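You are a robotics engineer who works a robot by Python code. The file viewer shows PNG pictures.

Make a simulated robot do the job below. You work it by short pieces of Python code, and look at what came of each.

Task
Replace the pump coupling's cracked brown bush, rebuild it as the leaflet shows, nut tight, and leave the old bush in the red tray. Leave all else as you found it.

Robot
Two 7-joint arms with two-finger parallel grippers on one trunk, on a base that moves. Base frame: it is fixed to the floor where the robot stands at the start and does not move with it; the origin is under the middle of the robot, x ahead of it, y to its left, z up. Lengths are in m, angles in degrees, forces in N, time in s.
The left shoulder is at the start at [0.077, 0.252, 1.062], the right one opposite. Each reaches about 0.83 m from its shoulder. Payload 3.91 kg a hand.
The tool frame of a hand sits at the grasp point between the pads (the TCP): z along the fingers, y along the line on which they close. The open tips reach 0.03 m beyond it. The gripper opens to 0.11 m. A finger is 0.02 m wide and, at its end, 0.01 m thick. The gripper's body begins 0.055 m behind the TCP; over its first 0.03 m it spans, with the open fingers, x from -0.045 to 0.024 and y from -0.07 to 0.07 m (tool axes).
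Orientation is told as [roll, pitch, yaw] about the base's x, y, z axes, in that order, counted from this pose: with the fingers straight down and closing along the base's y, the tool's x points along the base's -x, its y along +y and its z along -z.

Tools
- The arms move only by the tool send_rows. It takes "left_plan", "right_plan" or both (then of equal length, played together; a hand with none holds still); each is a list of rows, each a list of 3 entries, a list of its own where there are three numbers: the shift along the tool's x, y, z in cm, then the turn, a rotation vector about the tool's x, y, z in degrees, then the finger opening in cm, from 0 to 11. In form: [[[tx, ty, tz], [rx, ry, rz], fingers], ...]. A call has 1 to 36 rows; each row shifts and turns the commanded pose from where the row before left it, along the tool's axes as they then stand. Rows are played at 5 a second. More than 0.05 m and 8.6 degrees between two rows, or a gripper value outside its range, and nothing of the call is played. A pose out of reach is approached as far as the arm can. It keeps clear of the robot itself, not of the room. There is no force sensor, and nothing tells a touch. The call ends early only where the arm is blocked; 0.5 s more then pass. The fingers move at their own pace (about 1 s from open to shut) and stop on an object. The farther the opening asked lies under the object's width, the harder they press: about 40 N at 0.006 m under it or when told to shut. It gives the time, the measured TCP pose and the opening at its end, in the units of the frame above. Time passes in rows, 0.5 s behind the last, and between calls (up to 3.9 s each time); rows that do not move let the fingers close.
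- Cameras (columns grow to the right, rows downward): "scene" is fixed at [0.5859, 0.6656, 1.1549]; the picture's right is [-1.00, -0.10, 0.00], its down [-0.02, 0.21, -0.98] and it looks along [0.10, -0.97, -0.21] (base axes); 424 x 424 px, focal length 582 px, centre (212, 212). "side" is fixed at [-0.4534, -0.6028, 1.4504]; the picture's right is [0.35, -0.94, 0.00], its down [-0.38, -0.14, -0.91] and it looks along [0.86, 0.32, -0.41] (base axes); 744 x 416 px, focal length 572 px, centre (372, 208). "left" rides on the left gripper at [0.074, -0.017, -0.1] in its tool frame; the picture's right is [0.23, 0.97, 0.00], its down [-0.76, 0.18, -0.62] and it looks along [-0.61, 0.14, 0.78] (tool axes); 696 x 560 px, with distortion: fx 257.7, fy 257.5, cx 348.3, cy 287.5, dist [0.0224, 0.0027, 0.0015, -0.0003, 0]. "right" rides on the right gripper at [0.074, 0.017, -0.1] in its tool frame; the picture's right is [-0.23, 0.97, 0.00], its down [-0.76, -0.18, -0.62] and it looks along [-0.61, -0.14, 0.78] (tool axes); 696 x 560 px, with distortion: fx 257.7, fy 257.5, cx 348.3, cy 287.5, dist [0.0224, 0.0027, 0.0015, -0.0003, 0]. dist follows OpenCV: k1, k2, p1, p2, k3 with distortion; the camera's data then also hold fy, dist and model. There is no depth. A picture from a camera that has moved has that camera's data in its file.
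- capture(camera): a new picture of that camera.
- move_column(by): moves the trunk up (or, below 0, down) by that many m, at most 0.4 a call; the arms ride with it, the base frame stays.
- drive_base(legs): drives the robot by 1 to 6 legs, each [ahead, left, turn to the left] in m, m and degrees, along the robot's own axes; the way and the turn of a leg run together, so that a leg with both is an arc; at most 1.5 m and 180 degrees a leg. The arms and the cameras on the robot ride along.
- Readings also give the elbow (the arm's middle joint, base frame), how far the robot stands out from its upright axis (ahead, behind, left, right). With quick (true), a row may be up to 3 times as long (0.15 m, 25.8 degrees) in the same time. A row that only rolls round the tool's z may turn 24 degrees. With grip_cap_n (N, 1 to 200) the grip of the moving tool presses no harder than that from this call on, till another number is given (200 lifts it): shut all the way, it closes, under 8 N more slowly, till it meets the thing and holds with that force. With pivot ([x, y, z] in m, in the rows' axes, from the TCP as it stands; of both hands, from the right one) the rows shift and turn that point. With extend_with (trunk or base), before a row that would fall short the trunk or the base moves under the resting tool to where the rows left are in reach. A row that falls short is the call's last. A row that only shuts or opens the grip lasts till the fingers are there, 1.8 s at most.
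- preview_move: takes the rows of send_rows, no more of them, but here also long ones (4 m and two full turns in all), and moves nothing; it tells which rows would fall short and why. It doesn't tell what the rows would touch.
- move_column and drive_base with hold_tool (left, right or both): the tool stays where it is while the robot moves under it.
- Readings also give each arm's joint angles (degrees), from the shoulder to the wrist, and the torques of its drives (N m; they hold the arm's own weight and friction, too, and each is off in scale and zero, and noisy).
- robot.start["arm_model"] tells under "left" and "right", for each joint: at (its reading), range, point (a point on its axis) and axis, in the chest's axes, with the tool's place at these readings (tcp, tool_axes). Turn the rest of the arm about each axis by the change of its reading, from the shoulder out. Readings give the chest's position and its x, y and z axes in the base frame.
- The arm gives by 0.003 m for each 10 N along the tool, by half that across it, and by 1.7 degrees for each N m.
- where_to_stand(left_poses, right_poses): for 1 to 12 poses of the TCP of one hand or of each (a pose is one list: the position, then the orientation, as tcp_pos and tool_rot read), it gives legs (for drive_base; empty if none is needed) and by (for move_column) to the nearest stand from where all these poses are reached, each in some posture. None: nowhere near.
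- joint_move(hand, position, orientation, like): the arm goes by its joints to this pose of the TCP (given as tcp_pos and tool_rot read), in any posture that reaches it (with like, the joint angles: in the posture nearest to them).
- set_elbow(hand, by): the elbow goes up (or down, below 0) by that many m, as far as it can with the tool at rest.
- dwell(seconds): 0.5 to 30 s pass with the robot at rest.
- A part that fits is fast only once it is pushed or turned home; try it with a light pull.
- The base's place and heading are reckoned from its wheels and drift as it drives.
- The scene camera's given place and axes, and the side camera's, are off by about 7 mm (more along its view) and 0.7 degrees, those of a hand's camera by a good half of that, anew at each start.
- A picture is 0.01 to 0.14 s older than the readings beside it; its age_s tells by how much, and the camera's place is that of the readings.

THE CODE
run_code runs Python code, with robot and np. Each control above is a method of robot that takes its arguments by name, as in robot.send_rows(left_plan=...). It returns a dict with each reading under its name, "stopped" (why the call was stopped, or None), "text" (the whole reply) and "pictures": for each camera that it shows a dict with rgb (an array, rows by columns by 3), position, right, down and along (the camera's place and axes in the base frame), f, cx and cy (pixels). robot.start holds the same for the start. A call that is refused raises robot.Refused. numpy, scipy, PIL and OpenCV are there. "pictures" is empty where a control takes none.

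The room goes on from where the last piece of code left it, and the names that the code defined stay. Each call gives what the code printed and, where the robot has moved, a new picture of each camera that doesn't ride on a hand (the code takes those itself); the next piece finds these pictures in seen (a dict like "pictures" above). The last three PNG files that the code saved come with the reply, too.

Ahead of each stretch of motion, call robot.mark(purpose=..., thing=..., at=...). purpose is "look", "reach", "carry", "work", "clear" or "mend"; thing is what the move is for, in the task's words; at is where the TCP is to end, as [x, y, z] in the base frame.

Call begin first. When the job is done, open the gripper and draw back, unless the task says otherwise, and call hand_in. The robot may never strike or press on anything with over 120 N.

Request:
begin()

```text
The code runs in /workdir/runs/start0.
time: 0.0
left_tcp_pos: [0.3806, 0.2068, 1.1103]
left_tool_rot: [0.0, 0.0, 0.2]
left_gripper_width: 0.1102
left_joint angles: [141.1, 45.6, -66.4, 116.7, -58.9, 115.2, -98.9]
left_joint torques: [12.76, -1.7, 6.08, -4.52, 0.13, 0.15, -0.06]
left_elbow: [0.311, 0.4724, 1.1558]
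right_tcp_pos: [0.3381, -0.1421, 1.0887]
right_tool_rot: [0.0, 0.0, 0.0]
right_gripper_width: 0.1102
right_joint angles: [133.3, 33.1, -57.5, 123.6, -58.4, 115.2, -79.6]
right_joint torques: [13.85, -1.16, 5.68, -2.59, 0.05, -0.07, 0.02]
right_elbow: [0.3599, -0.4138, 1.1372]
trunk travel left (down, up): [-0.325, 0.189]
robot x, y, heading: [-0.0013, 0.0024, -0.1]
stands out: [0.431, 0.311, 0.544, 0.488]
chest position: [0.0603, -0.0005, 1.0722]
chest axes: [[0.8457, 0.0, -0.5337], [0.0, 1.0, 0.0], [0.5337, 0.0, 0.8457]]
at 0 s; pictures: scene, side
```

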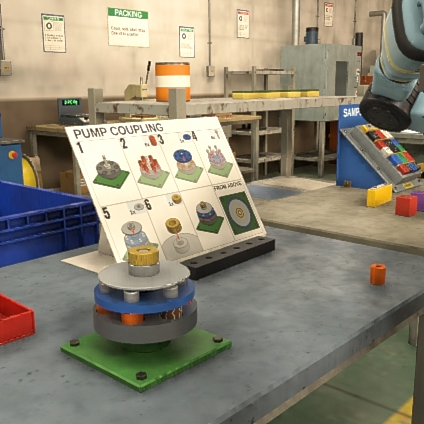

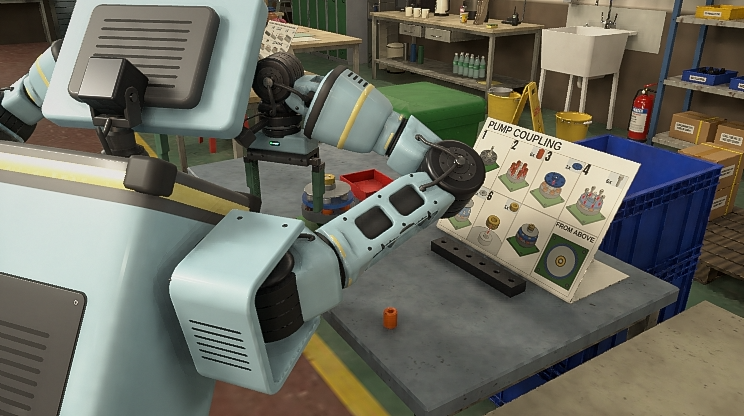

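```python
from PIL import Image
import cv2
print(robot.start.keys())
print(robot.start['arm_model'])
def save(p,name,scale=1,crop=None):
    im=Image.fromarray(np.asarray(p['rgb']).astype(np.uint8))
    if crop: im=im.crop(crop)
    if scale!=1: im=im.resize((int(im.width*scale),int(im.height*scale)),Image.LANCZOS)
    im.save(name)
L=robot.capture(camera='left'); R=robot.capture(camera='right')
print(L['text'])
pl=L['pictures']['left']; pr=R['pictures']['right']
print({k:v for k,v in pl.items() if k!='rgb'})
save(pl,'l.png',1.5); save(pr,'r.png',1.5)
save(robot.start['pictures']['scene'],'s.png',4,(50,110,290,400))
```

```text
dict_keys(['stopped', 'text', 'time', 'left_tcp_pos', 'left_tool_rot', 'left_gripper_width', 'left_joint angles', 'left_joint torques', 'left_elbow', 'right_tcp_pos', 'right_tool_rot', 'right_gripper_width', 'right_joint angles', 'right_joint torques', 'right_elbow', 'trunk travel left (down, up)', 'robot x, y, heading', 'stands out', 'chest position', 'chest axes', 'pictures', 'arm_model'])
{'left': {'at': [141.09, 45.62, -66.44, 116.7, -58.94, 115.16, -98.92], 'range': [[-66.0, 170.0], [-23.0, 147.0], [-147.0, 147.0], [2.0, 144.0], [-164.0, 164.0], [-115.0, 115.0], [-172.0, 172.0]], 'point': [[0.02, 0.182, 0.0], [0.02, 0.252, 0.0], [0.0639, 0.3234, 0.0543], [0.1692, 0.4706, 0.204], [0.1718, 0.3933, 0.2716], [0.1493, 0.2065, 0.3625], [0.1786, 0.2065, 0.316]], 'axis': [[0.0, -1.0, 0.0], [-0.7781, 0.0, 0.6281], [-0.4393, -0.7147, -0.5443], [0.8927, -0.2795, -0.3535], [0.1076, 0.8939, -0.4352], [0.8354, 0.156, 0.527], [-0.5335, 0.0003, 0.8458]], 'slides': [False, False, False, False, False, False, False], 'tcp': [0.2507, 0.2065, 0.2018], 'tool_axes': [[-0.8458, -0.0009, -0.5335], [-0.0006, 1.0, -0.0008], [0.5335, -0.0003, -0.8458]]}, 'right': {'at':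 [133.28, 33.14, -57.45, 123.59, -58.42, 115.16, -79.58], 'range': [[-66.0, 170.0], [-23.0, 147.0], [-147.0, 147.0], [2.0, 144.0], [-164.0, 164.0], [-115.0, 115.0], [-172.0, 172.0]], 'point': [[0.02, -0.182, 0.0], [0.02, -0.252, 0.0], [0.0809, -0.3066, 0.0573], [0.2219, -0.4128, 0.2123], [0.2007, -0.3272, 0.2651], [0.1244, -0.1412, 0.3219], [0.1538, -0.1412, 0.2754]], 'axis': [[0.0, -1.0, 0.0], [0.6856, 0.0, -0.728], [0.6095, -0.5467, 0.5741], [-0.7921, -0.4505, 0.412], [-0.365, 0.8904, 0.2719], [-0.8317, -0.1806, -0.5251], [0.5339, -0.0005, -0.8455]], 'slides': [False, False, False, False, False, False, False], 'tcp': [0.2259, -0.1413, 0.1612], 'tool_axes': [[-0.8455, 0.0003, -0.5339], [0.0005, 1.0, -0.0002], [0.5339, -0.0005, -0.8455]]}}
taken
{'position': array([0.3068, 0.1898, 1.2112]), 'right': array([-2.283e-01,  9.736e-01, -8.000e-04]), 'down': array([0.7613, 0.179 , 0.6233]), 'along': array([ 0.6069,  0.1417, -0.7821]), 'f': 257.7, 'cx': 348.3, 'cy': 287.5, 'fy': 257.5, 'dist': array([ 0.0224,  0.0027,  0.0015, -0.0003,  0.    ]), 'model': 'radial', 'age_s': 0.032}
at 0 s; pictures: l.png, r.png, s.png
```

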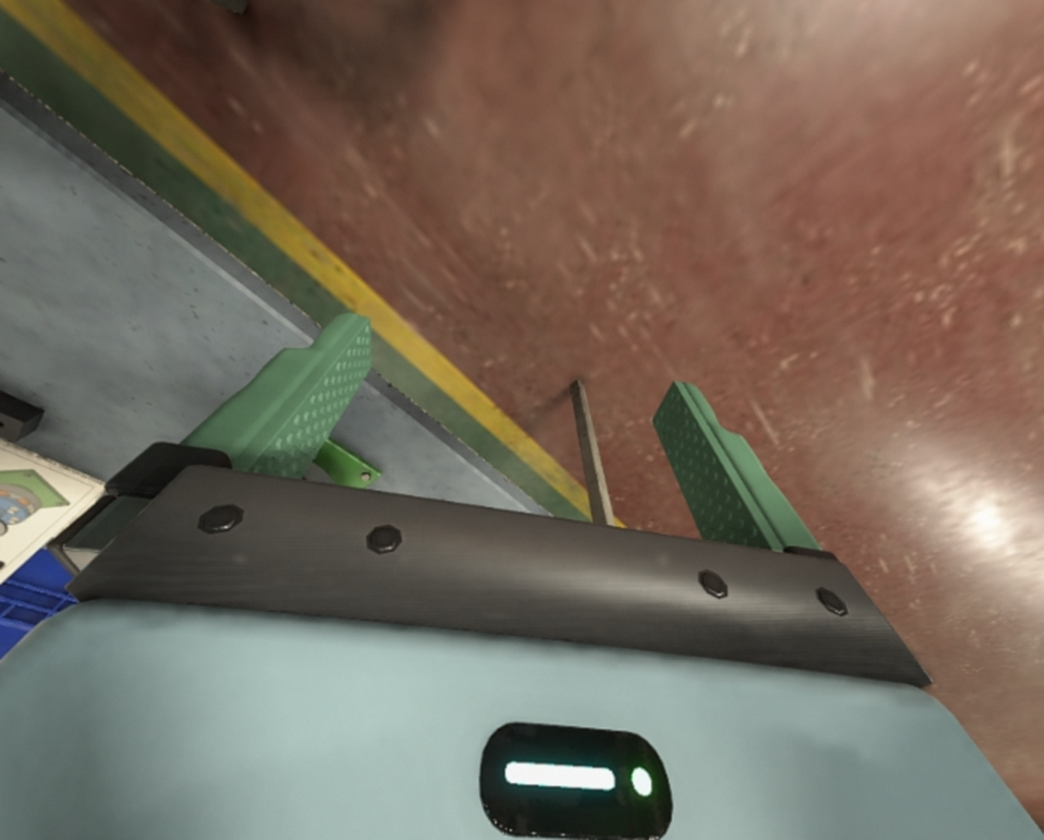

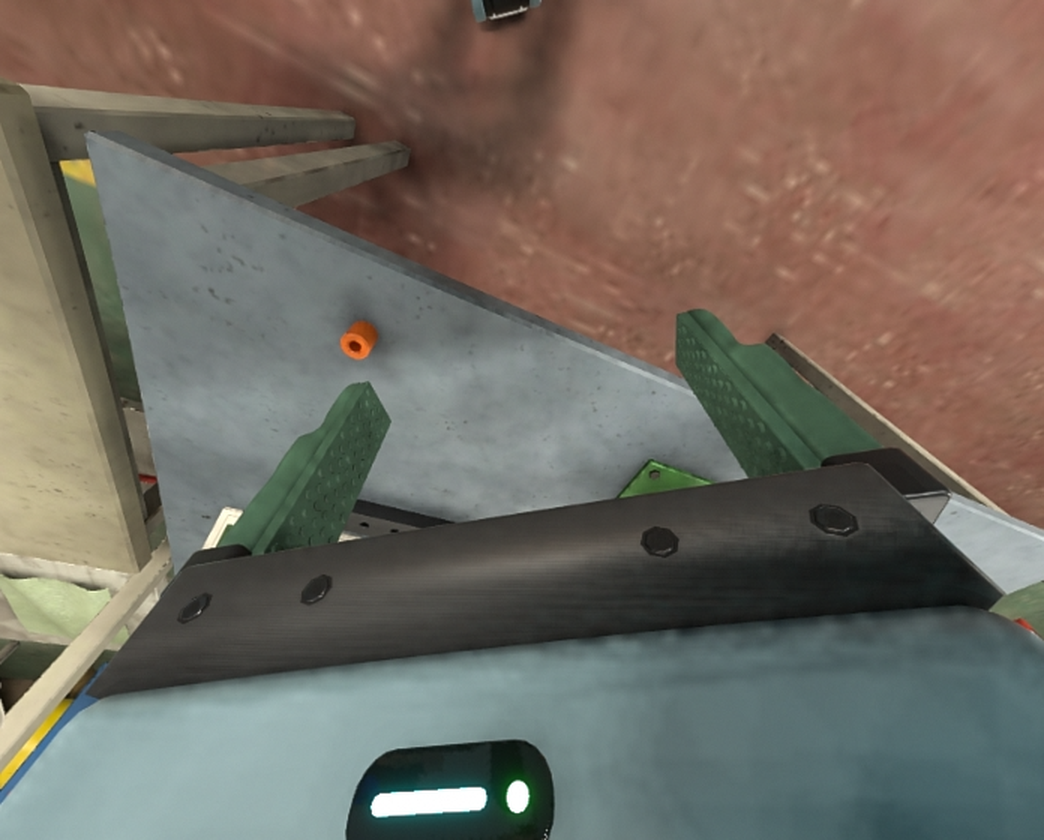

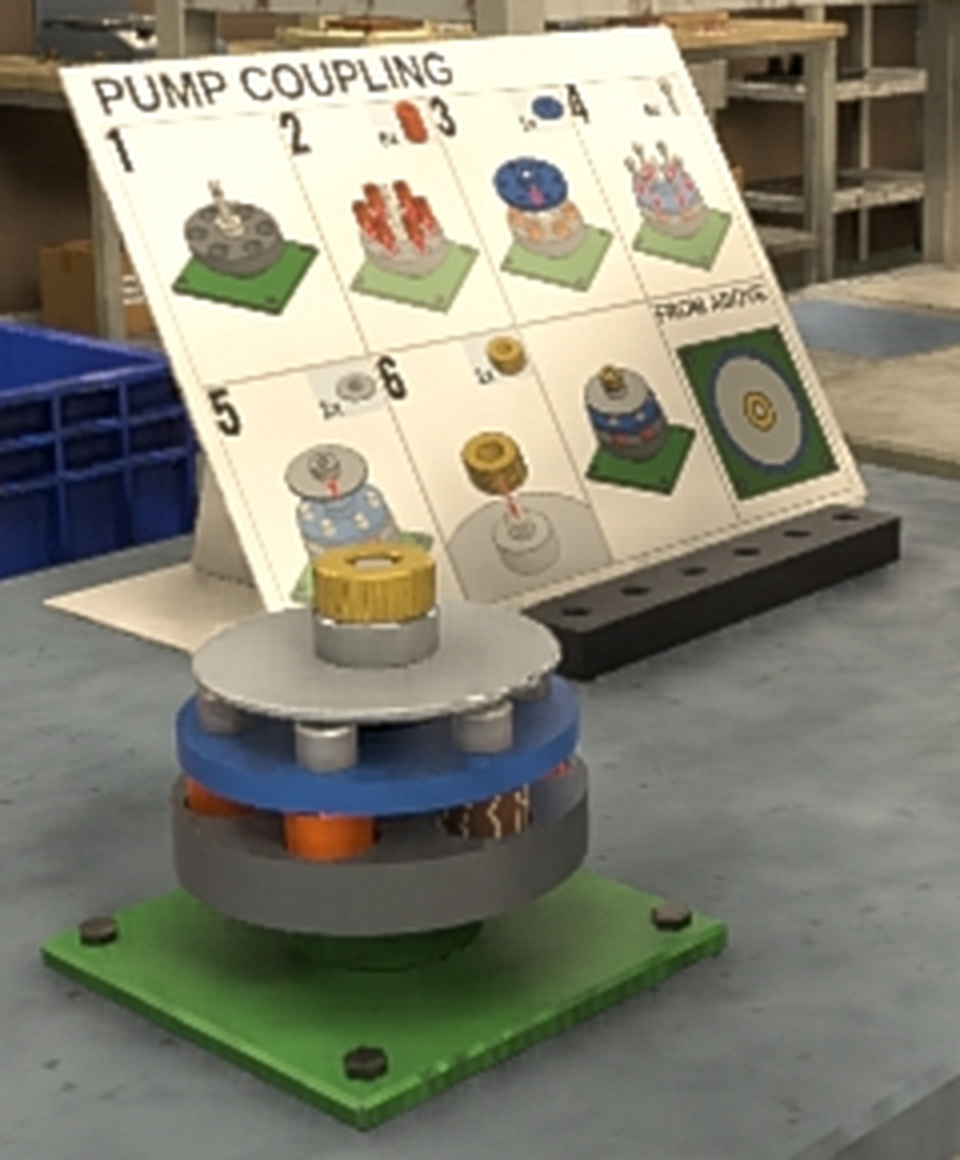

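```python
save(robot.start['pictures']['side'],'a.png',5,(430,110,650,310))
save(robot.start['pictures']['side'],'b.png',8,(280,140,420,250))
save(robot.start['pictures']['scene'],'c.png',5,(60,115,280,290))
for c in ['scene','side']:
    print({k:v for k,v in robot.start['pictures'][c].items() if k!='rgb'})
```

```text
{'position': array([0.5859, 0.6656, 1.1549]), 'right': array([-0.9951, -0.0991,  0.    ]), 'down': array([-0.0212,  0.2128, -0.9769]), 'along': array([ 0.0968, -0.9721, -0.2138]), 'f': 582.5, 'cx': 212.0, 'cy': 212.0, 'age_s': 0.092}
{'position': array([-0.4534, -0.6028,  1.4504]), 'right': array([ 0.3462, -0.9382,  0.    ]), 'down': array([-0.3819, -0.1409, -0.9134]), 'along': array([ 0.8569,  0.3162, -0.407 ]), 'f': 571.5, 'cx': 372.0, 'cy': 208.0, 'age_s': 0.118}
at 0 s; pictures: a.png, b.png, c.png
```

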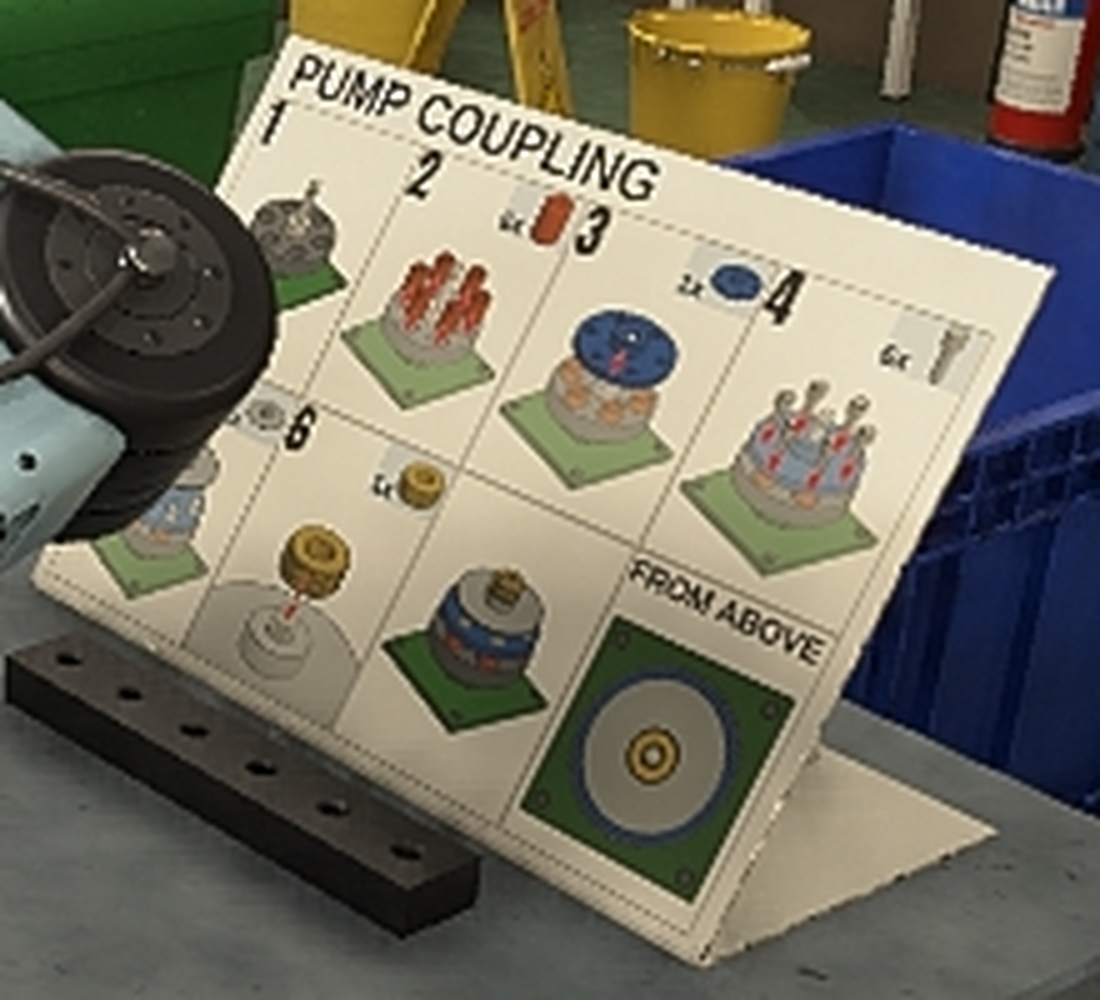

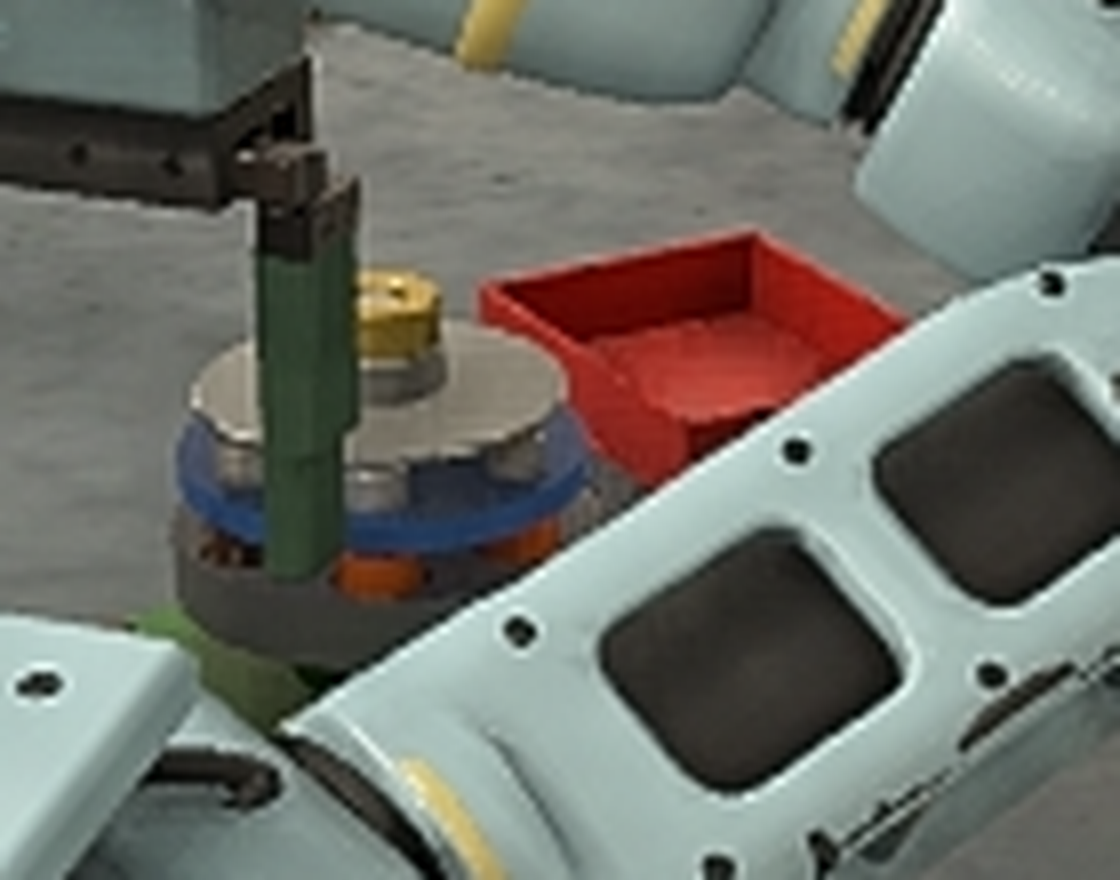

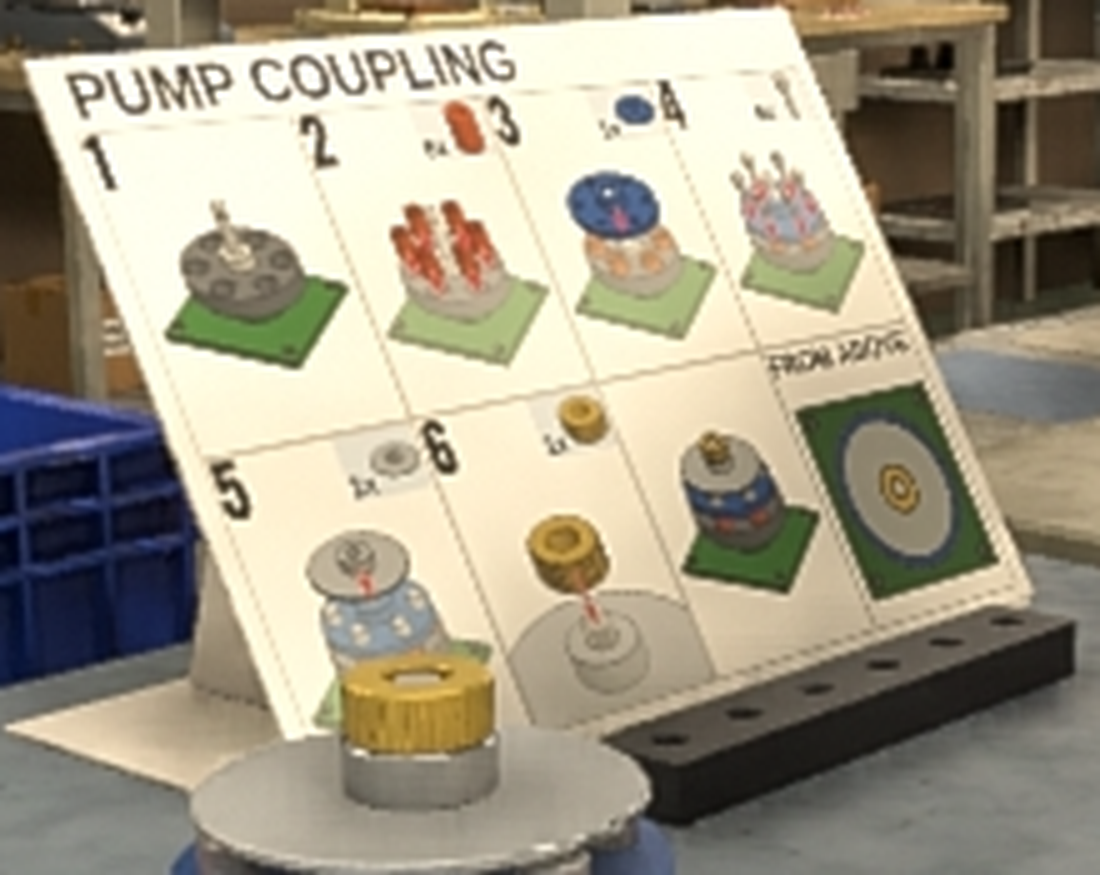

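```python
from scipy.spatial.transform import Rotation as Rot
from scipy.optimize import least_squares
def ray(p,u,v):
    fx=p['f']; fy=p.get('fy',fx)
    if 'dist' in p and p['dist'] is not None:
        K=np.array([[fx,0,p['cx']],[0,fy,p['cy']],[0,0,1.]])
        x,y=cv2.undistortPoints(np.array([[[u,v]]],float),K,np.array(p['dist'],float))[0,0]
    else:
        x=(u-p['cx'])/fx; y=(v-p['cy'])/fy
    d=np.array(p['along'])+x*np.array(p['right'])+y*np.array(p['down'])
    return np.array(p['position'],float), d/np.linalg.norm(d)
def proj(p,X):
    X=np.atleast_2d(np.array(X,float))-np.array(p['position'])
    z=X@np.array(p['along']); x=X@np.array(p['right'])/z; y=X@np.array(p['down'])/z
    fx=p['f']; fy=p.get('fy',fx)
    if 'dist' in p and p['dist'] is not None:
        k1,k2,p1,p2,k3=p['dist']; r2=x*x+y*y; f=1+k1*r2+k2*r2**2+k3*r2**3
        x,y=x*f+2*p1*x*y+p2*(r2+2*x*x), y*f+p1*(r2+2*y*y)+2*p2*x*y
    return np.stack([fx*x+p['cx'],fy*y+p['cy']],1)
def tri(*obs):
    A=np.zeros((3,3)); b=np.zeros(3); rs=[]
    for p,u,v in obs:
        o,d=ray(p,u,v); M=np.eye(3)-np.outer(d,d); A+=M; b+=M@o; rs.append((o,M))
    X=np.linalg.solve(A,b)
    return X.round(4),[round(float(np.linalg.norm(M@(X-o))),4) for o,M in rs]
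def onz(p,u,v,z):
    o,d=ray(p,u,v); return o+d*(z-o[2])/d[2]
S0=robot.start['pictures']['scene']; D0=robot.start['pictures']['side']
print('nut',tri((S0,143.75,249.25),(D0,328.1,176.6)))
print('bush top',tri((S0,378,265),(D0,390.5,309.5),(pr,356/1.5,347/1.5)))
print('rack holes')
hs=[(668,739),(742,713),(816,689),(882,664),(944,642),(1008,621)]
hd=[(68,658),(130,693),(193,729),(261,767),(332,807),(405,851)]
for a,b in zip(hs,hd):
    print(tri((S0,60+a[0]/5,115+a[1]/5),(D0,430+b[0]/5,110+b[1]/5)))
save(S0,'a.png',8,(340,240,420,310)); save(D0,'b.png',8,(350,280,430,350)); save(pr,'c.png',8,(200,190,280,260))
```

```text
nut (array([ 0.7452, -0.0452,  0.9478]), [0.0003, 0.0003])
bush top (array([ 0.395 , -0.323 ,  0.8465]), [0.0032, 0.0032, 0.0052])
rack holes
(array([ 0.7204, -0.3485,  0.8352]), [0.0008, 0.0008])
(array([ 0.6967, -0.3833,  0.8352]), [0.0009, 0.0009])
(array([ 0.6716, -0.4173,  0.8356]), [0.0007, 0.0007])
(array([ 0.6478, -0.452 ,  0.8362]), [0.0011, 0.0011])
(array([ 0.6243, -0.4865,  0.8362]), [0.0013, 0.0013])
(array([ 0.5987, -0.5205,  0.8366]), [0.0015, 0.0015])
at 0 s; pictures: a.png, b.png, c.png
```

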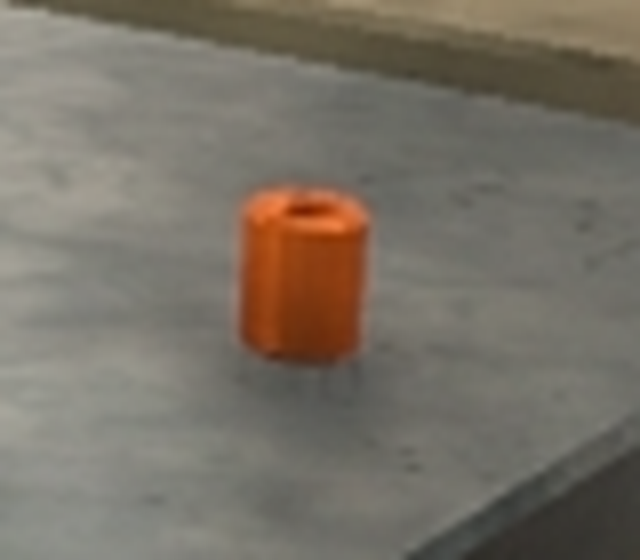

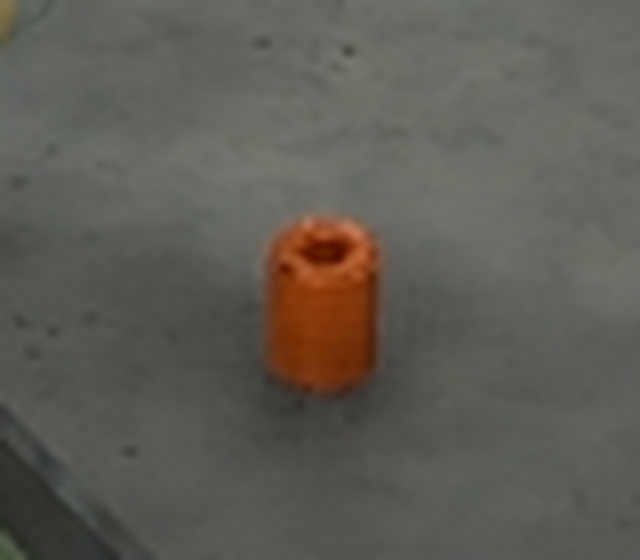

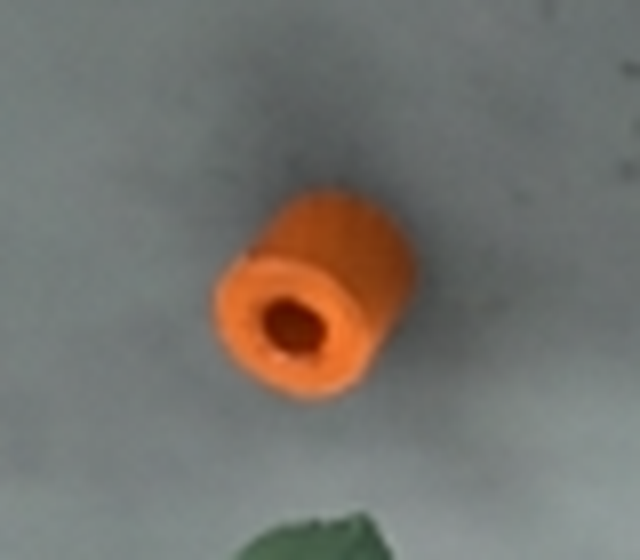

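```python
print('bush',tri((S0,340+308/8,240+208/8),(D0,350+323/8,280+249/8)), tri((S0,340+308/8,240+208/8),(D0,350+323/8,280+249/8),(pr,200+294/8,190+326/8)))
print('bush bottom',tri((S0,340+301/8,240+345/8),(D0,350+320/8,280+358/8)))
zt=0.815
for n,(u,v) in dict(e1=(205,424),e2=(424,295),back1=(0,265),back2=(424,250),tray1=(34,335),tray2=(0,345),pl1=(60.5,350),pl2=(140,392),pl3=(231.5,346),leaf=(61,260)).items():
    print(n,onz(S0,u,v,zt).round(3))
for n,(u,v) in dict(e1=(325,313),e2=(440,410),e3=(678,290),leaf=(572,303),leaf2=(629,276),leaf3=(437,228)).items():
    print(n,onz(D0,u,v,zt).round(3))
for n,(u,v) in dict(c=(88,131),e=(690,395),e2=(1044,530),pl=(652,460)).items():
    print('r',n,onz(pr,u/1.5,v/1.5,zt).round(3))
for n,(u,v) in dict(c=(0,85),e=(555,515),pl=(382,478)).items():
    print('l',n,onz(pl,u/1.5,v/1.5,zt).round(3))
for n,(u,v) in dict(t1=(482,288),t2=(755,233),t3=(690,430)).items():
    print('tray',n,onz(D0,280+u/8,140+v/8,zt+0.035).round(3))
print(onz(S0,33,311,zt+0.035))
print('leaf top',tri((S0,60+25/5,115+60/5),(D0,430+291/5,110+33/5)),tri((S0,60+785/5,115+10/5),(D0,430+1056/5,110+268/5)))
save(S0,'a.png',7,(50,230,240,400))
```

```text
bush (array([ 0.3932, -0.3273,  0.8459]), [0.0011, 0.0011]) (array([ 0.3939, -0.3238,  0.8445]), [0.0032, 0.0027, 0.0044])
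bush bottom (array([ 0.3931, -0.3268,  0.815 ]), [0.0007, 0.0007])
e1 [0.646 0.132 0.815]
e2 [ 0.327 -0.276  0.815]
back1 [ 1.099 -0.364  0.815]
back2 [ 0.259 -0.552  0.815]
tray1 [ 0.907 -0.06   0.815]
tray2 [ 0.939 -0.025  0.815]
pl1 [ 0.854 -0.018  0.815]
pl2 [0.726 0.076 0.815]
pl3 [ 0.631 -0.052  0.815]
leaf [ 0.994 -0.407  0.815]
e1 [ 0.385 -0.197  0.815]
e2 [ 0.211 -0.468  0.815]
e3 [ 0.713 -0.846  0.815]
leaf [ 0.586 -0.643  0.815]
leaf2 [ 0.738 -0.754  0.815]
leaf3 [ 0.825 -0.307  0.815]
r c [ 0.203 -0.439  0.815]
r e [0.546 0.007 0.815]
r e2 [0.904 0.508 0.815]
r pl [ 0.639 -0.037  0.815]
l c [ 0.383 -0.187  0.815]
l e [0.767 0.35  0.815]
l pl [0.745 0.084 0.815]
tray t1 [0.996 0.032 0.85 ]
tray t2 [ 1.086 -0.042  0.85 ]
tray t3 [ 0.895 -0.088  0.85 ]
[ 0.90617718 -0.06125174  0.85      ]
leaf top (array([ 0.9646, -0.3905,  1.077 ]), [0.001, 0.001]) (array([ 0.7126, -0.7303,  1.0783]), [0.0012, 0.0012])
at 0 s; pictures: a.png
```

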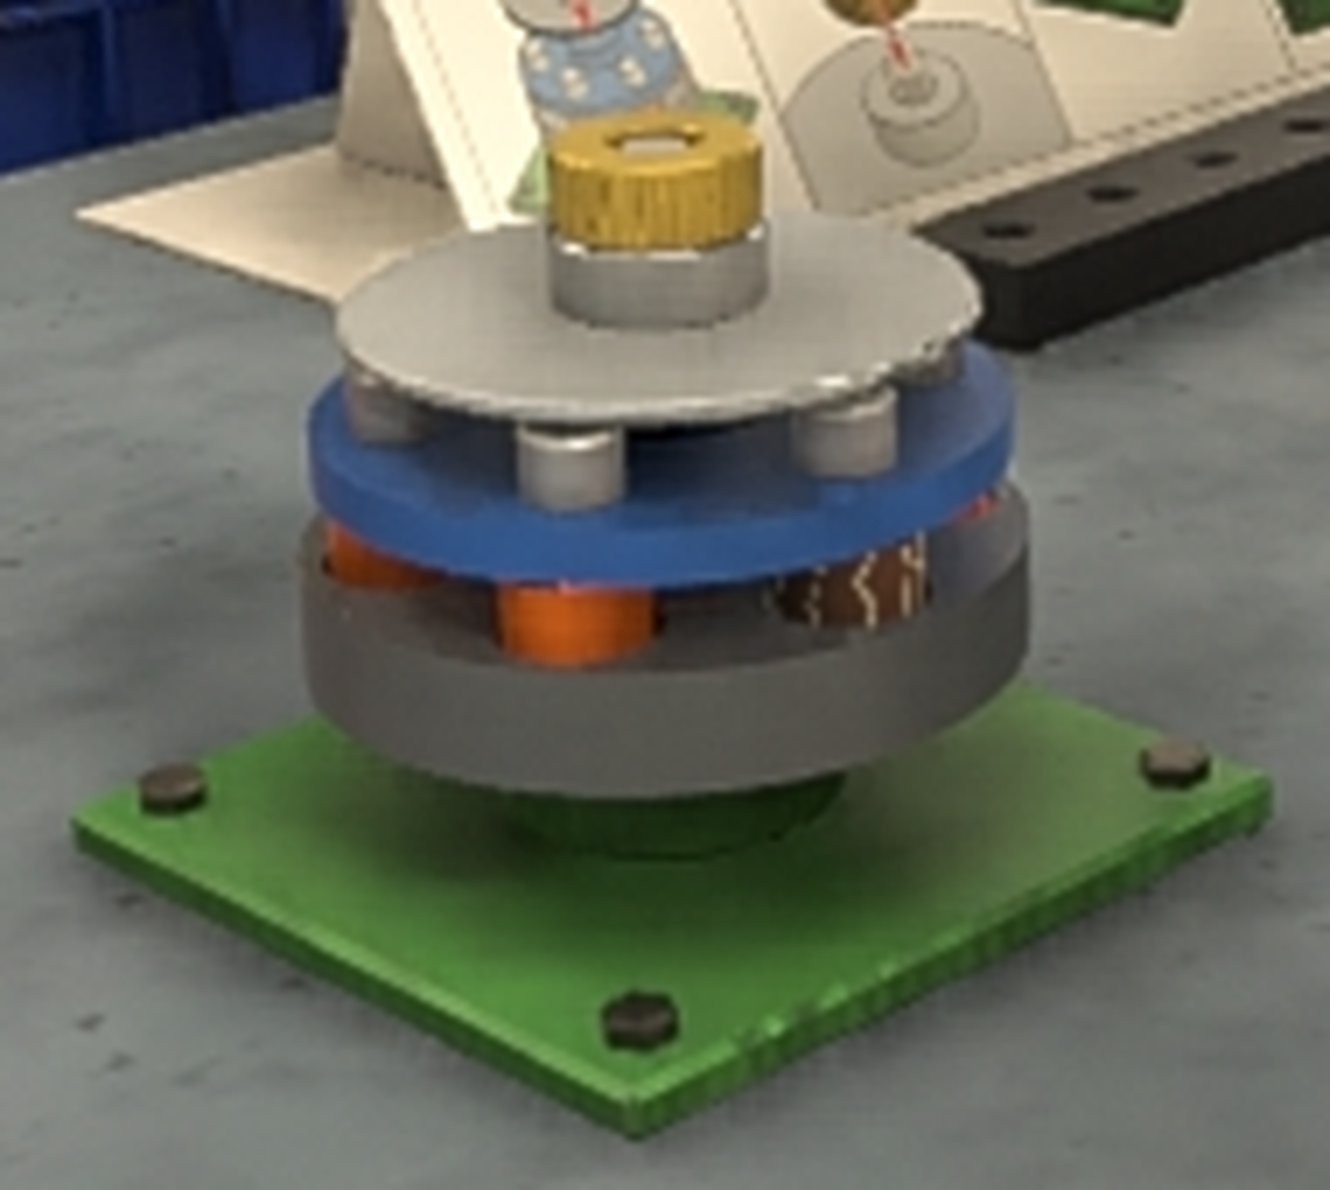

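```python
def circ(c,r,z,n=90):
    a=np.linspace(0,2*np.pi,n); return np.stack([c[0]+r*np.cos(a),c[1]+r*np.sin(a),np.full(n,z)],1)
def overlay(p,name,crop,scale,curves=(),pts=(),col=(255,0,255)):
    im=Image.fromarray(np.asarray(p['rgb']).astype(np.uint8)).crop(crop)
    im=np.array(im.resize((int(im.width*scale),int(im.height*scale)),Image.BICUBIC))
    for c in curves:
        q=(proj(p,c)-np.array(crop[:2]))*scale
        cv2.polylines(im,[np.round(q*16).astype(np.int32)],False,col,1,cv2.LINE_AA,4)
    for c in pts:
        q=((proj(p,c)-np.array(crop[:2]))*scale)[0]
        cv2.drawMarker(im,(int(round(q[0])),int(round(q[1]))),(0,255,255),cv2.MARKER_CROSS,10,1)
    Image.fromarray(im).save(name)
C0=np.array([0.7452,-0.0452])
def zfront(r,u,v):  # height of the near rim of a circle radius r at picture point
    o,d=ray(S0,50+u/7,230+v/7)
    a=d[:2]@d[:2]; b=2*d[:2]@(o[:2]-C0); c=(o[:2]-C0)@(o[:2]-C0)-r*r
    t=(-b-np.sqrt(b*b-4*a*c))/2/a
    return (o+t*d).round(4)
for n,a in dict(nuttop=(.02,655,178),nutbot=(.02,657,250),bossbot=(.0203,660,324),covtop=(.06,660,408),covbot=(.06,660,425),bluetop=(.066,662,531),bluebot=(.066,662,588),hubtop=(.0685,665,676),hubbot=(.0685,665,798)).items():
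    print(n,zfront(*a))
print('wheel r',onz(pr,505/1.5,15/1.5,0.05),' l',onz(pl,235/1.5,8/1.5,0.05))
print('legs',onz(pr,352/1.5,127/1.5,0.0),onz(pr,405/1.5,155/1.5,0.0),onz(pl,577/1.5,383/1.5,0.0))
rp=[[0.745,-0.045,0.92,0,0,-35],[0.745,-0.045,1.02,0,0,-35],[0.7204,-0.3485,0.88,0,0,-35],[0.5987,-0.5205,0.88,0,0,-35],[0.5987,-0.5205,0.95,0,0,-35],[0.393,-0.327,0.85,0,0,-35]]
lp=[[0.745,-0.045,0.92,0,0,-35],[0.97,-0.05,0.87,0,0,-35]]
print(robot.where_to_stand(right_poses=rp)['text'])
print(robot.where_to_stand(right_poses=rp,left_poses=lp)['text'])
print(robot.where_to_stand(right_poses=rp+lp[1:])['text'])
```

```text
nuttop [ 0.7411 -0.0256  0.9452]
nutbot [ 0.7411 -0.0256  0.9317]
bossbot [ 0.7408 -0.0254  0.9178]
covtop [0.7325 0.0134 0.916 ]
covbot [0.7326 0.0135 0.9129]
bluetop [0.7314 0.0193 0.8959]
bluebot [0.7317 0.0194 0.8856]
hubtop [0.731  0.0218 0.8705]
hubbot [0.7315 0.0219 0.8479]
wheel r [ 0.10320515 -0.12222568  0.05      ]  l [ 0.27982625 -0.40916136  0.05      ]
legs [ 0.18811923 -0.52419905  0.        ] [ 0.26518729 -0.42378197  0.        ] [0.98216516 0.55128897 0.        ]
legs: [[0.225, 0.15, 0.0], [0.0, 0.0, 15.0]]
by: 0.0
legs: [[0.525, 0.15, 0.0], [0.0, 0.0, -30.0]]
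by: 0.1
legs: [[0.375, 0.225, 0.0]]
by: 0.0
at 0 s; pictures: scene, side
```

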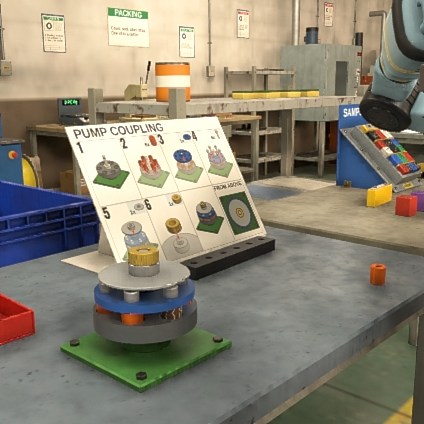

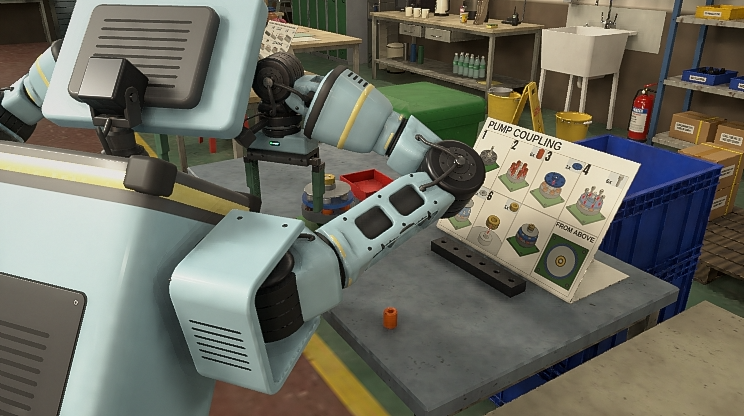

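```python
AM=robot.start['arm_model']
CH_P=np.array(robot.start['chest position']); CH_A=np.array(robot.start['chest axes'])
R0=np.array([[-1,0,0],[0,1,0],[0,0,-1.]])
def rpy2R(r): return Rot.from_euler('xyz',r,degrees=True).as_matrix()@R0
def R2rpy(R): return Rot.from_matrix(R@R0.T).as_euler('xyz',degrees=True)
def fk_chest(h,q):
    m=AM[h]; R=np.eye(3); t=np.zeros(3); el=None
    for i in range(7):
        Ri=Rot.from_rotvec(np.array(m['axis'][i])*np.radians(q[i]-m['at'][i])).as_matrix(); p=np.array(m['point'][i])
        if i==3: el=R@p+t
        t=R@(p-Ri@p)+t; R=R@Ri
    return R@np.array(m['tcp'])+t, R@np.array(m['tool_axes']).T, el
def fk(h,q,cp=CH_P,ca=CH_A):
    p,R,e=fk_chest(h,q); return cp+ca.T@p, ca.T@R, cp+ca.T@e
print(fk('right',AM['right']['at']))
def ik(h,p,R,q0=None,cp=CH_P,ca=CH_A,w=1e-4):
    m=AM[h]; lo,hi=np.array(m['range']).T
    q0=np.clip(np.array(m['at'] if q0 is None else q0,float),lo+.1,hi-.1)
    def f(q):
        a,b,_=fk(h,q,cp,ca); return np.r_[(a-p)*10,Rot.from_matrix(b.T@R).as_rotvec()*2,(q-q0)*w]
    s=least_squares(f,q0,bounds=(lo,hi)); a,b,e=fk(h,s.x,cp,ca)
    return s.x.round(0),round(float(np.linalg.norm(a-p)),4),e.round(2)
N=np.array([np.cos(np.radians(-35)),np.sin(np.radians(-35))]); T=np.array([-N[1],N[0]])
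pts=dict(nut=[0.745,-0.045,0.96],pin=[0.745,-0.045,0.93],r1=[0.7204,-0.3485,0.87],r6=[0.5987,-0.5205,0.87],r6h=[0.5987,-0.5205,0.94],bush=[0.393,-0.327,0.85],tray=[0.98,-0.06,0.87])
for k,v in pts.items(): print(k,(np.array(v[:2])@N).round(3),(np.array(v[:2])@T).round(3))
for n0,t0 in [(0.18,0.30),(0.22,0.38)]:
    print('stand',n0,t0)
    for k,v in pts.items():
        P=np.array([np.array(v[:2])@N-n0,np.array(v[:2])@T-t0,v[2]])
        for h in ['right','left']:
            if h=='left' and k not in('nut','pin','tray'): continue
            print(' ',h,k,P.round(2),*ik(h,P,rpy2R([0,0,0])))
save(pr,'a.png',4,(230,0,480,130))
```

```text
(array([ 0.33737607, -0.1418    ,  1.08796401]), array([[-9.9998178e-01,  3.1611000e-04,  2.7588000e-04],
       [ 3.0000000e-04,  1.0000000e+00, -5.0000000e-04],
       [-2.7588000e-04, -4.3599000e-04, -9.9998178e-01]]), array([ 0.36126534, -0.4133    ,  1.13331408]))
nut 0.636 0.39
pin 0.636 0.39
r1 0.79 0.128
r6 0.789 -0.083
r6h 0.789 -0.083
bush 0.509 -0.042
tray 0.837 0.513
stand 0.18 0.3
  right nut [0.46 0.09 0.96] [127.  -2. -80.  83. -86. 100. -94.] 0.0 [ 0.41 -0.21  1.09]
  left nut [0.46 0.09 0.96] [127.  29. -80. 109. -82. 100. -98.] 0.0 [0.38 0.38 1.09]
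  right pin [0.46 0.09 0.93] [124.  -2. -82.  85. -89.  98. -93.] 0.0 [ 0.41 -0.21  1.08]
  left pin [0.46 0.09 0.93] [124.  29. -82. 110. -85.  98. -98.] 0.0 [0.38 0.39 1.08]
  right r1 [ 0.61 -0.17  0.87] [ 118.   28.  -83.   77.  -95.   94. -131.] 0.0 [ 0.38 -0.38  1.04]
  right r6 [ 0.61 -0.38  0.87] [ 116.   49.  -80.   74.  -95.   94. -155.] 0.0 [ 0.32 -0.48  1.04]
  right r6h [ 0.61 -0.38  0.94] [ 123.   48.  -78.   73.  -93.  102. -156.] 0.0 [ 0.32 -0.48  1.07]
  right bush [ 0.33 -0.34  0.85] [ 108.   85.  -80.  142.  -94.   88. -124.] 0.0 [ 0.13 -0.58  1.05]
  right tray [0.66 0.21 0.87] [ 121.  -23.  -90.   30.  -92.   74. -127.] 0.0598 [ 0.37 -0.09  1.06]
  left tray [0.66 0.21 0.87] [ 122.   26.  -89.   61.  -91.   90. -144.] 0.0 [0.39 0.37 1.06]
stand 0.22 0.38
  right nut [0.42 0.01 0.96] [124.  11. -77. 105. -85. 103. -86.] 0.0 [ 0.41 -0.29  1.08]
  left nut [0.42 0.01 0.96] [129.  16. -81. 108. -81.  98. -87.] 0.0 [0.4  0.32 1.1 ]
  right pin [0.42 0.01 0.93] [121.  12. -79. 106. -88. 101. -86.] 0.0 [ 0.41 -0.29  1.06]
  left pin [0.42 0.01 0.93] [126.  16. -83. 109. -84.  96. -87.] 0.0 [0.4  0.32 1.08]
  right r1 [ 0.57 -0.25  0.87] [ 115.   43.  -80.   91.  -95.   95. -133.] 0.0 [ 0.34 -0.46  1.03]
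  right r6 [ 0.57 -0.46  0.87] [ 114.   60.  -78.   78.  -95.   94. -163.] 0.0 [ 0.27 -0.53  1.04]
  right r6h [ 0.57 -0.46  0.94] [ 121.   59.  -76.   77.  -94.  103. -163.] 0.0 [ 0.27 -0.52  1.06]
  right bush [ 0.29 -0.42  0.85] [ 113.  104.  -87.  141.  -93.   85. -143.] 0.0 [ 0.03 -0.58  1.07]
  right tray [0.62 0.13 0.87] [ 122.  -23.  -90.   25.  -90.   86. -132.] 0.0137 [ 0.37 -0.09  1.06]
  left tray [0.62 0.13 0.87] [ 121.   22.  -89.   72.  -91.   91. -130.] 0.0 [0.4  0.35 1.06]
at 0 s; pictures: a.png
```

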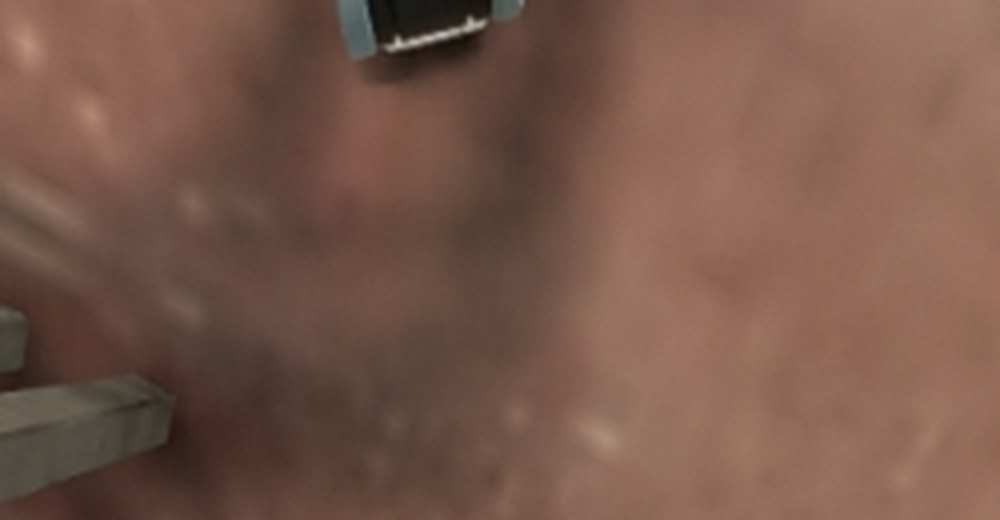

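```python
robot.mark(purpose='reach',thing='pump coupling',at=[0.38,0.207,1.21])
r=robot.move_column(by=0.1); print(r['text'])
```

```text
time: 1.8
left_tcp_pos: [0.38, 0.2068, 1.2084]
left_tool_rot: [0.0, 0.1, 0.1]
left_gripper_width: 0.1102
left_joint angles: [132.5, 44.8, -68.1, 113.4, -61.6, 115.2, -102.2]
left_joint torques: [13.97, -1.71, 6.34, -5.04, 0.21, 0.3, -0.06]
left_elbow: [0.2945, 0.4672, 1.2552]
right_tcp_pos: [0.3384, -0.1416, 1.1883]
right_tool_rot: [-0.1, 0.1, 0.0]
right_gripper_width: 0.1102
right_joint angles: [125.2, 33.5, -59.9, 120.5, -61.2, 115.0, -83.9]
right_joint torques: [14.41, -1.36, 6.14, -3.05, 0.12, 0.04, 0.06]
right_elbow: [0.3427, -0.4134, 1.2355]
trunk travel left (down, up): [-0.425, 0.089]
robot x, y, heading: [-0.0013, 0.0024, -0.1]
stands out: [0.425, 0.28, 0.54, 0.489]
chest position: [0.0381, -0.0002, 1.172]
chest axes: [[0.9128, 0.0, -0.4083], [0.0, 1.0, 0.0], [0.4083, 0.0, 0.9128]]
at 2 s; pictures: scene, side
```

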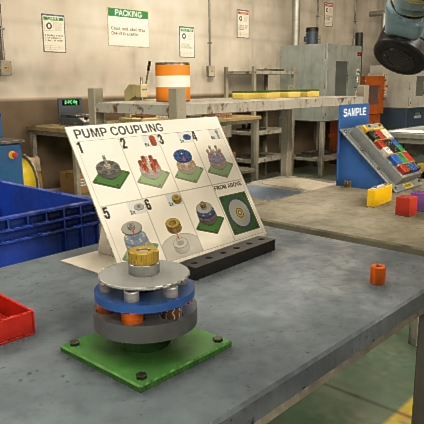

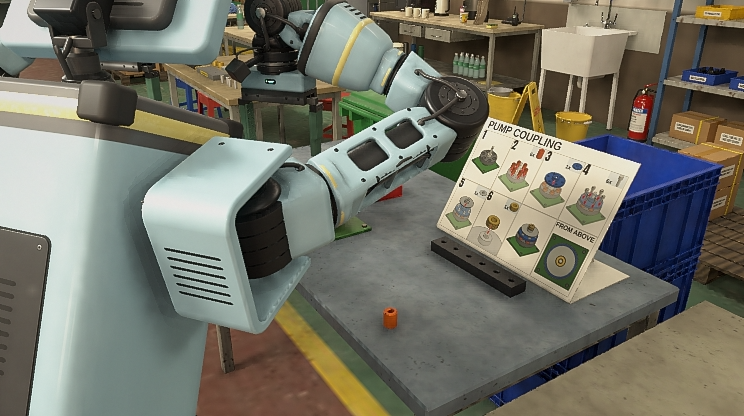

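```python
LOG=[]
def cap(h,tag=''):
    r=robot.capture(camera=h); p=dict(r['pictures'][h]); p['tag']=tag; p['hand']=h; p['i']=len(LOG)
    if h in('left','right'):
        s=r if (h+'_tcp_pos') in r else ST
        p['tcp']=np.array(s[h+'_tcp_pos']); p['rpy']=np.array(s[h+'_tool_rot']); p['w']=s[h+'_gripper_width']
    LOG.append(p); return p
ST=r
print(robot.capture(camera='left').keys())
a=cap('left','up'); b=cap('right','up')
CH_P=np.array(r['chest position']); CH_A=np.array(r['chest axes'])
for n0,t0 in [(0.20,0.31),(0.22,0.34)]:
    print('stand',n0,t0)
    for k,v in pts.items():
        P=np.array([np.array(v[:2])@N-n0,np.array(v[:2])@T-t0,v[2]])
        for h in ['right','left']:
            if h=='left' and k not in('nut','pin','tray'): continue
            print(' ',h,k,P.round(2),*ik(h,P,rpy2R([0,0,0]),r[h+'_joint angles'],CH_P,CH_A))
save(a,'a.png',1.3); save(b,'b.png',1.3)
```

```text
dict_keys(['stopped', 'text', 'taken', 'pictures'])
stand 0.2 0.31
  right nut [0.44 0.08 0.96] [109.   0. -87.  87. -95.  93. -93.] 0.0 [ 0.39 -0.22  1.14]
  left nut [0.44 0.08 0.96] [109.  28. -87. 110. -94.  92. -98.] 0.0 [0.36 0.38 1.14]
  right pin [0.44 0.08 0.93] [107.   0. -89.  87. -98.  91. -94.] 0.0 [ 0.39 -0.22  1.12]
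  left pin [0.44 0.08 0.93] [106.  28. -89. 110. -97.  90. -98.] 0.0 [0.36 0.38 1.12]
  right r1 [ 0.59 -0.18  0.87] [ 102.   28.  -88.   74. -100.   84. -134.] 0.0 [ 0.36 -0.38  1.1 ]
  right r6 [ 0.59 -0.39  0.87] [ 100.   48.  -84.   69.  -97.   82. -158.] 0.0 [ 0.3  -0.48  1.11]
  right r6h [ 0.59 -0.39  0.94] [ 106.   49.  -82.   72.  -96.   90. -157.] 0.0 [ 0.29 -0.48  1.13]
  right bush [ 0.31 -0.35  0.85] [  90.   83.  -92.  135. -111.   74. -124.] 0.0 [ 0.12 -0.58  1.13]
  right tray [0.64 0.2  0.87] [ 103.  -23.  -90.   28. -100.   67. -128.] 0.0615 [ 0.35 -0.09  1.11]
  left tray [0.64 0.2  0.87] [ 105.   22.  -92.   57.  -94.   81. -145.] 0.0 [0.37 0.35 1.11]
stand 0.22 0.34
  right nut [0.42 0.05 0.96] [108.   6. -86.  97. -96.  94. -90.] 0.0 [ 0.39 -0.26  1.13]
  left nut [0.42 0.05 0.96] [109.  23. -87. 111. -94.  92. -92.] 0.0 [0.37 0.36 1.14]
  right pin [0.42 0.05 0.93] [105.   6. -88.  96. -98.  92. -90.] 0.0 [ 0.39 -0.26  1.11]
  left pin [0.42 0.05 0.93] [106.  23. -89. 111. -97.  90. -93.] 0.0 [0.37 0.36 1.12]
  right r1 [ 0.57 -0.21  0.87] [ 101.   34.  -87.   81. -100.   84. -133.] 0.0 [ 0.34 -0.42  1.1 ]
  right r6 [ 0.57 -0.42  0.87] [  99.   53.  -84.   73.  -97.   82. -160.] 0.0 [ 0.27 -0.5   1.11]
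  right r6h [ 0.57 -0.42  0.94] [ 105.   54.  -81.   76.  -96.   90. -159.] 0.0 [ 0.27 -0.51  1.13]
  right bush [ 0.29 -0.38  0.85] [  91.   90.  -94.  136. -111.   71. -130.] 0.0 [ 0.08 -0.58  1.15]
  right tray [0.62 0.17 0.87] [ 103.  -23.  -90.   27. -100.   72. -130.] 0.0412 [ 0.35 -0.09  1.11]
  left tray [0.62 0.17 0.87] [ 105.   23.  -92.   64.  -95.   81. -138.] 0.0 [0.37 0.35 1.11]
at 2 s; pictures: a.png, b.png
```

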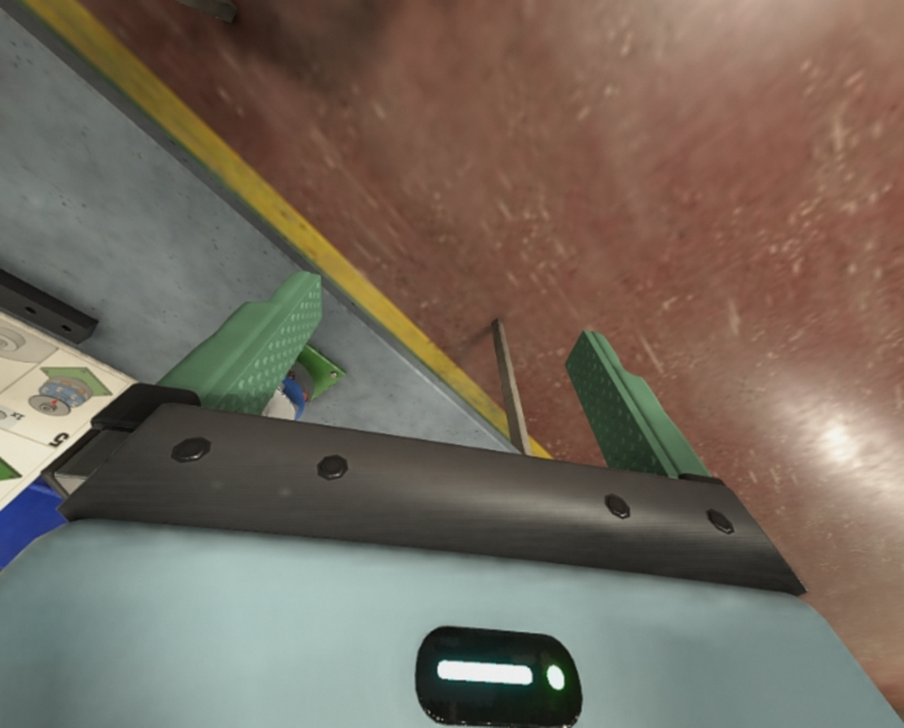

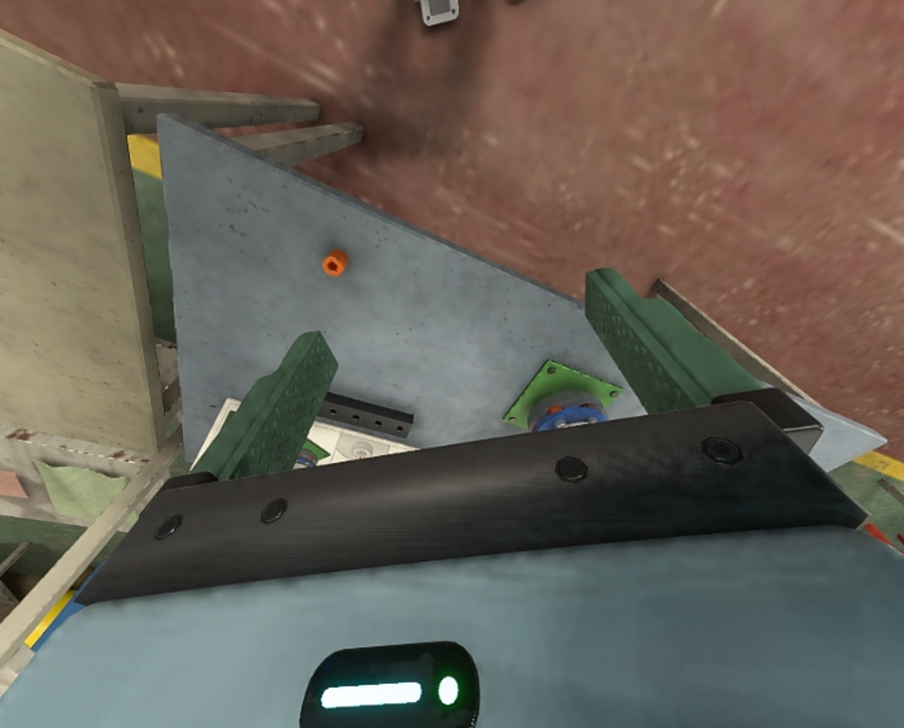

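```python
goal=0.20*N+0.31*T
th=np.radians(-35); V=np.array([[np.sin(th),-(1-np.cos(th))],[1-np.cos(th),np.sin(th)]])/th
al=np.linalg.solve(V,goal-np.array([-0.0013,0.0024])); print(goal,al)
e=goal+0.38*N+0.207*T
robot.mark(purpose='reach',thing='pump coupling',at=[float(e[0]),float(e[1]),1.21])
r=robot.drive_base(legs=[[float(al[0]),float(al[1]),-35.0]]); ST=r; print(r['text'])
a=cap('left','stand'); b=cap('right','stand')
save(a,'a.png',1.5); save(b,'b.png',1.5)
```

```text
[0.3416391  0.13922185] [0.29041817 0.23728528]
time: 4.6
left_tcp_pos: [0.7743, 0.0914, 1.2105]
left_tool_rot: [-0.1, 0.0, -34.6]
left_gripper_width: 0.1102
left_joint angles: [132.6, 44.7, -68.1, 113.3, -61.5, 115.3, -102.2]
left_joint torques: [13.67, -1.26, 5.9, -4.0, 0.03, 0.16, -0.04]
left_elbow: [0.852, 0.3548, 1.2552]
right_tcp_pos: [0.5428, -0.1716, 1.1881]
right_tool_rot: [-0.1, -0.2, -34.5]
right_gripper_width: 0.1102
right_joint angles: [125.4, 33.6, -59.8, 120.6, -61.0, 115.1, -83.9]
right_joint torques: [14.08, -0.73, 5.74, -2.9, -0.02, -0.12, 0.02]
right_elbow: [0.3905, -0.3988, 1.2347]
trunk travel left (down, up): [-0.425, 0.089]
robot x, y, heading: [0.349, 0.1374, -34.4]
stands out: [0.423, 0.281, 0.539, 0.489]
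chest position: [0.3776, 0.1141, 1.1711]
chest axes: [[0.7518, -0.5188, -0.407], [0.5681, 0.823, 0.0002], [0.3349, -0.2314, 0.9134]]
at 5 s; pictures: scene, side, a.png, b.png
```

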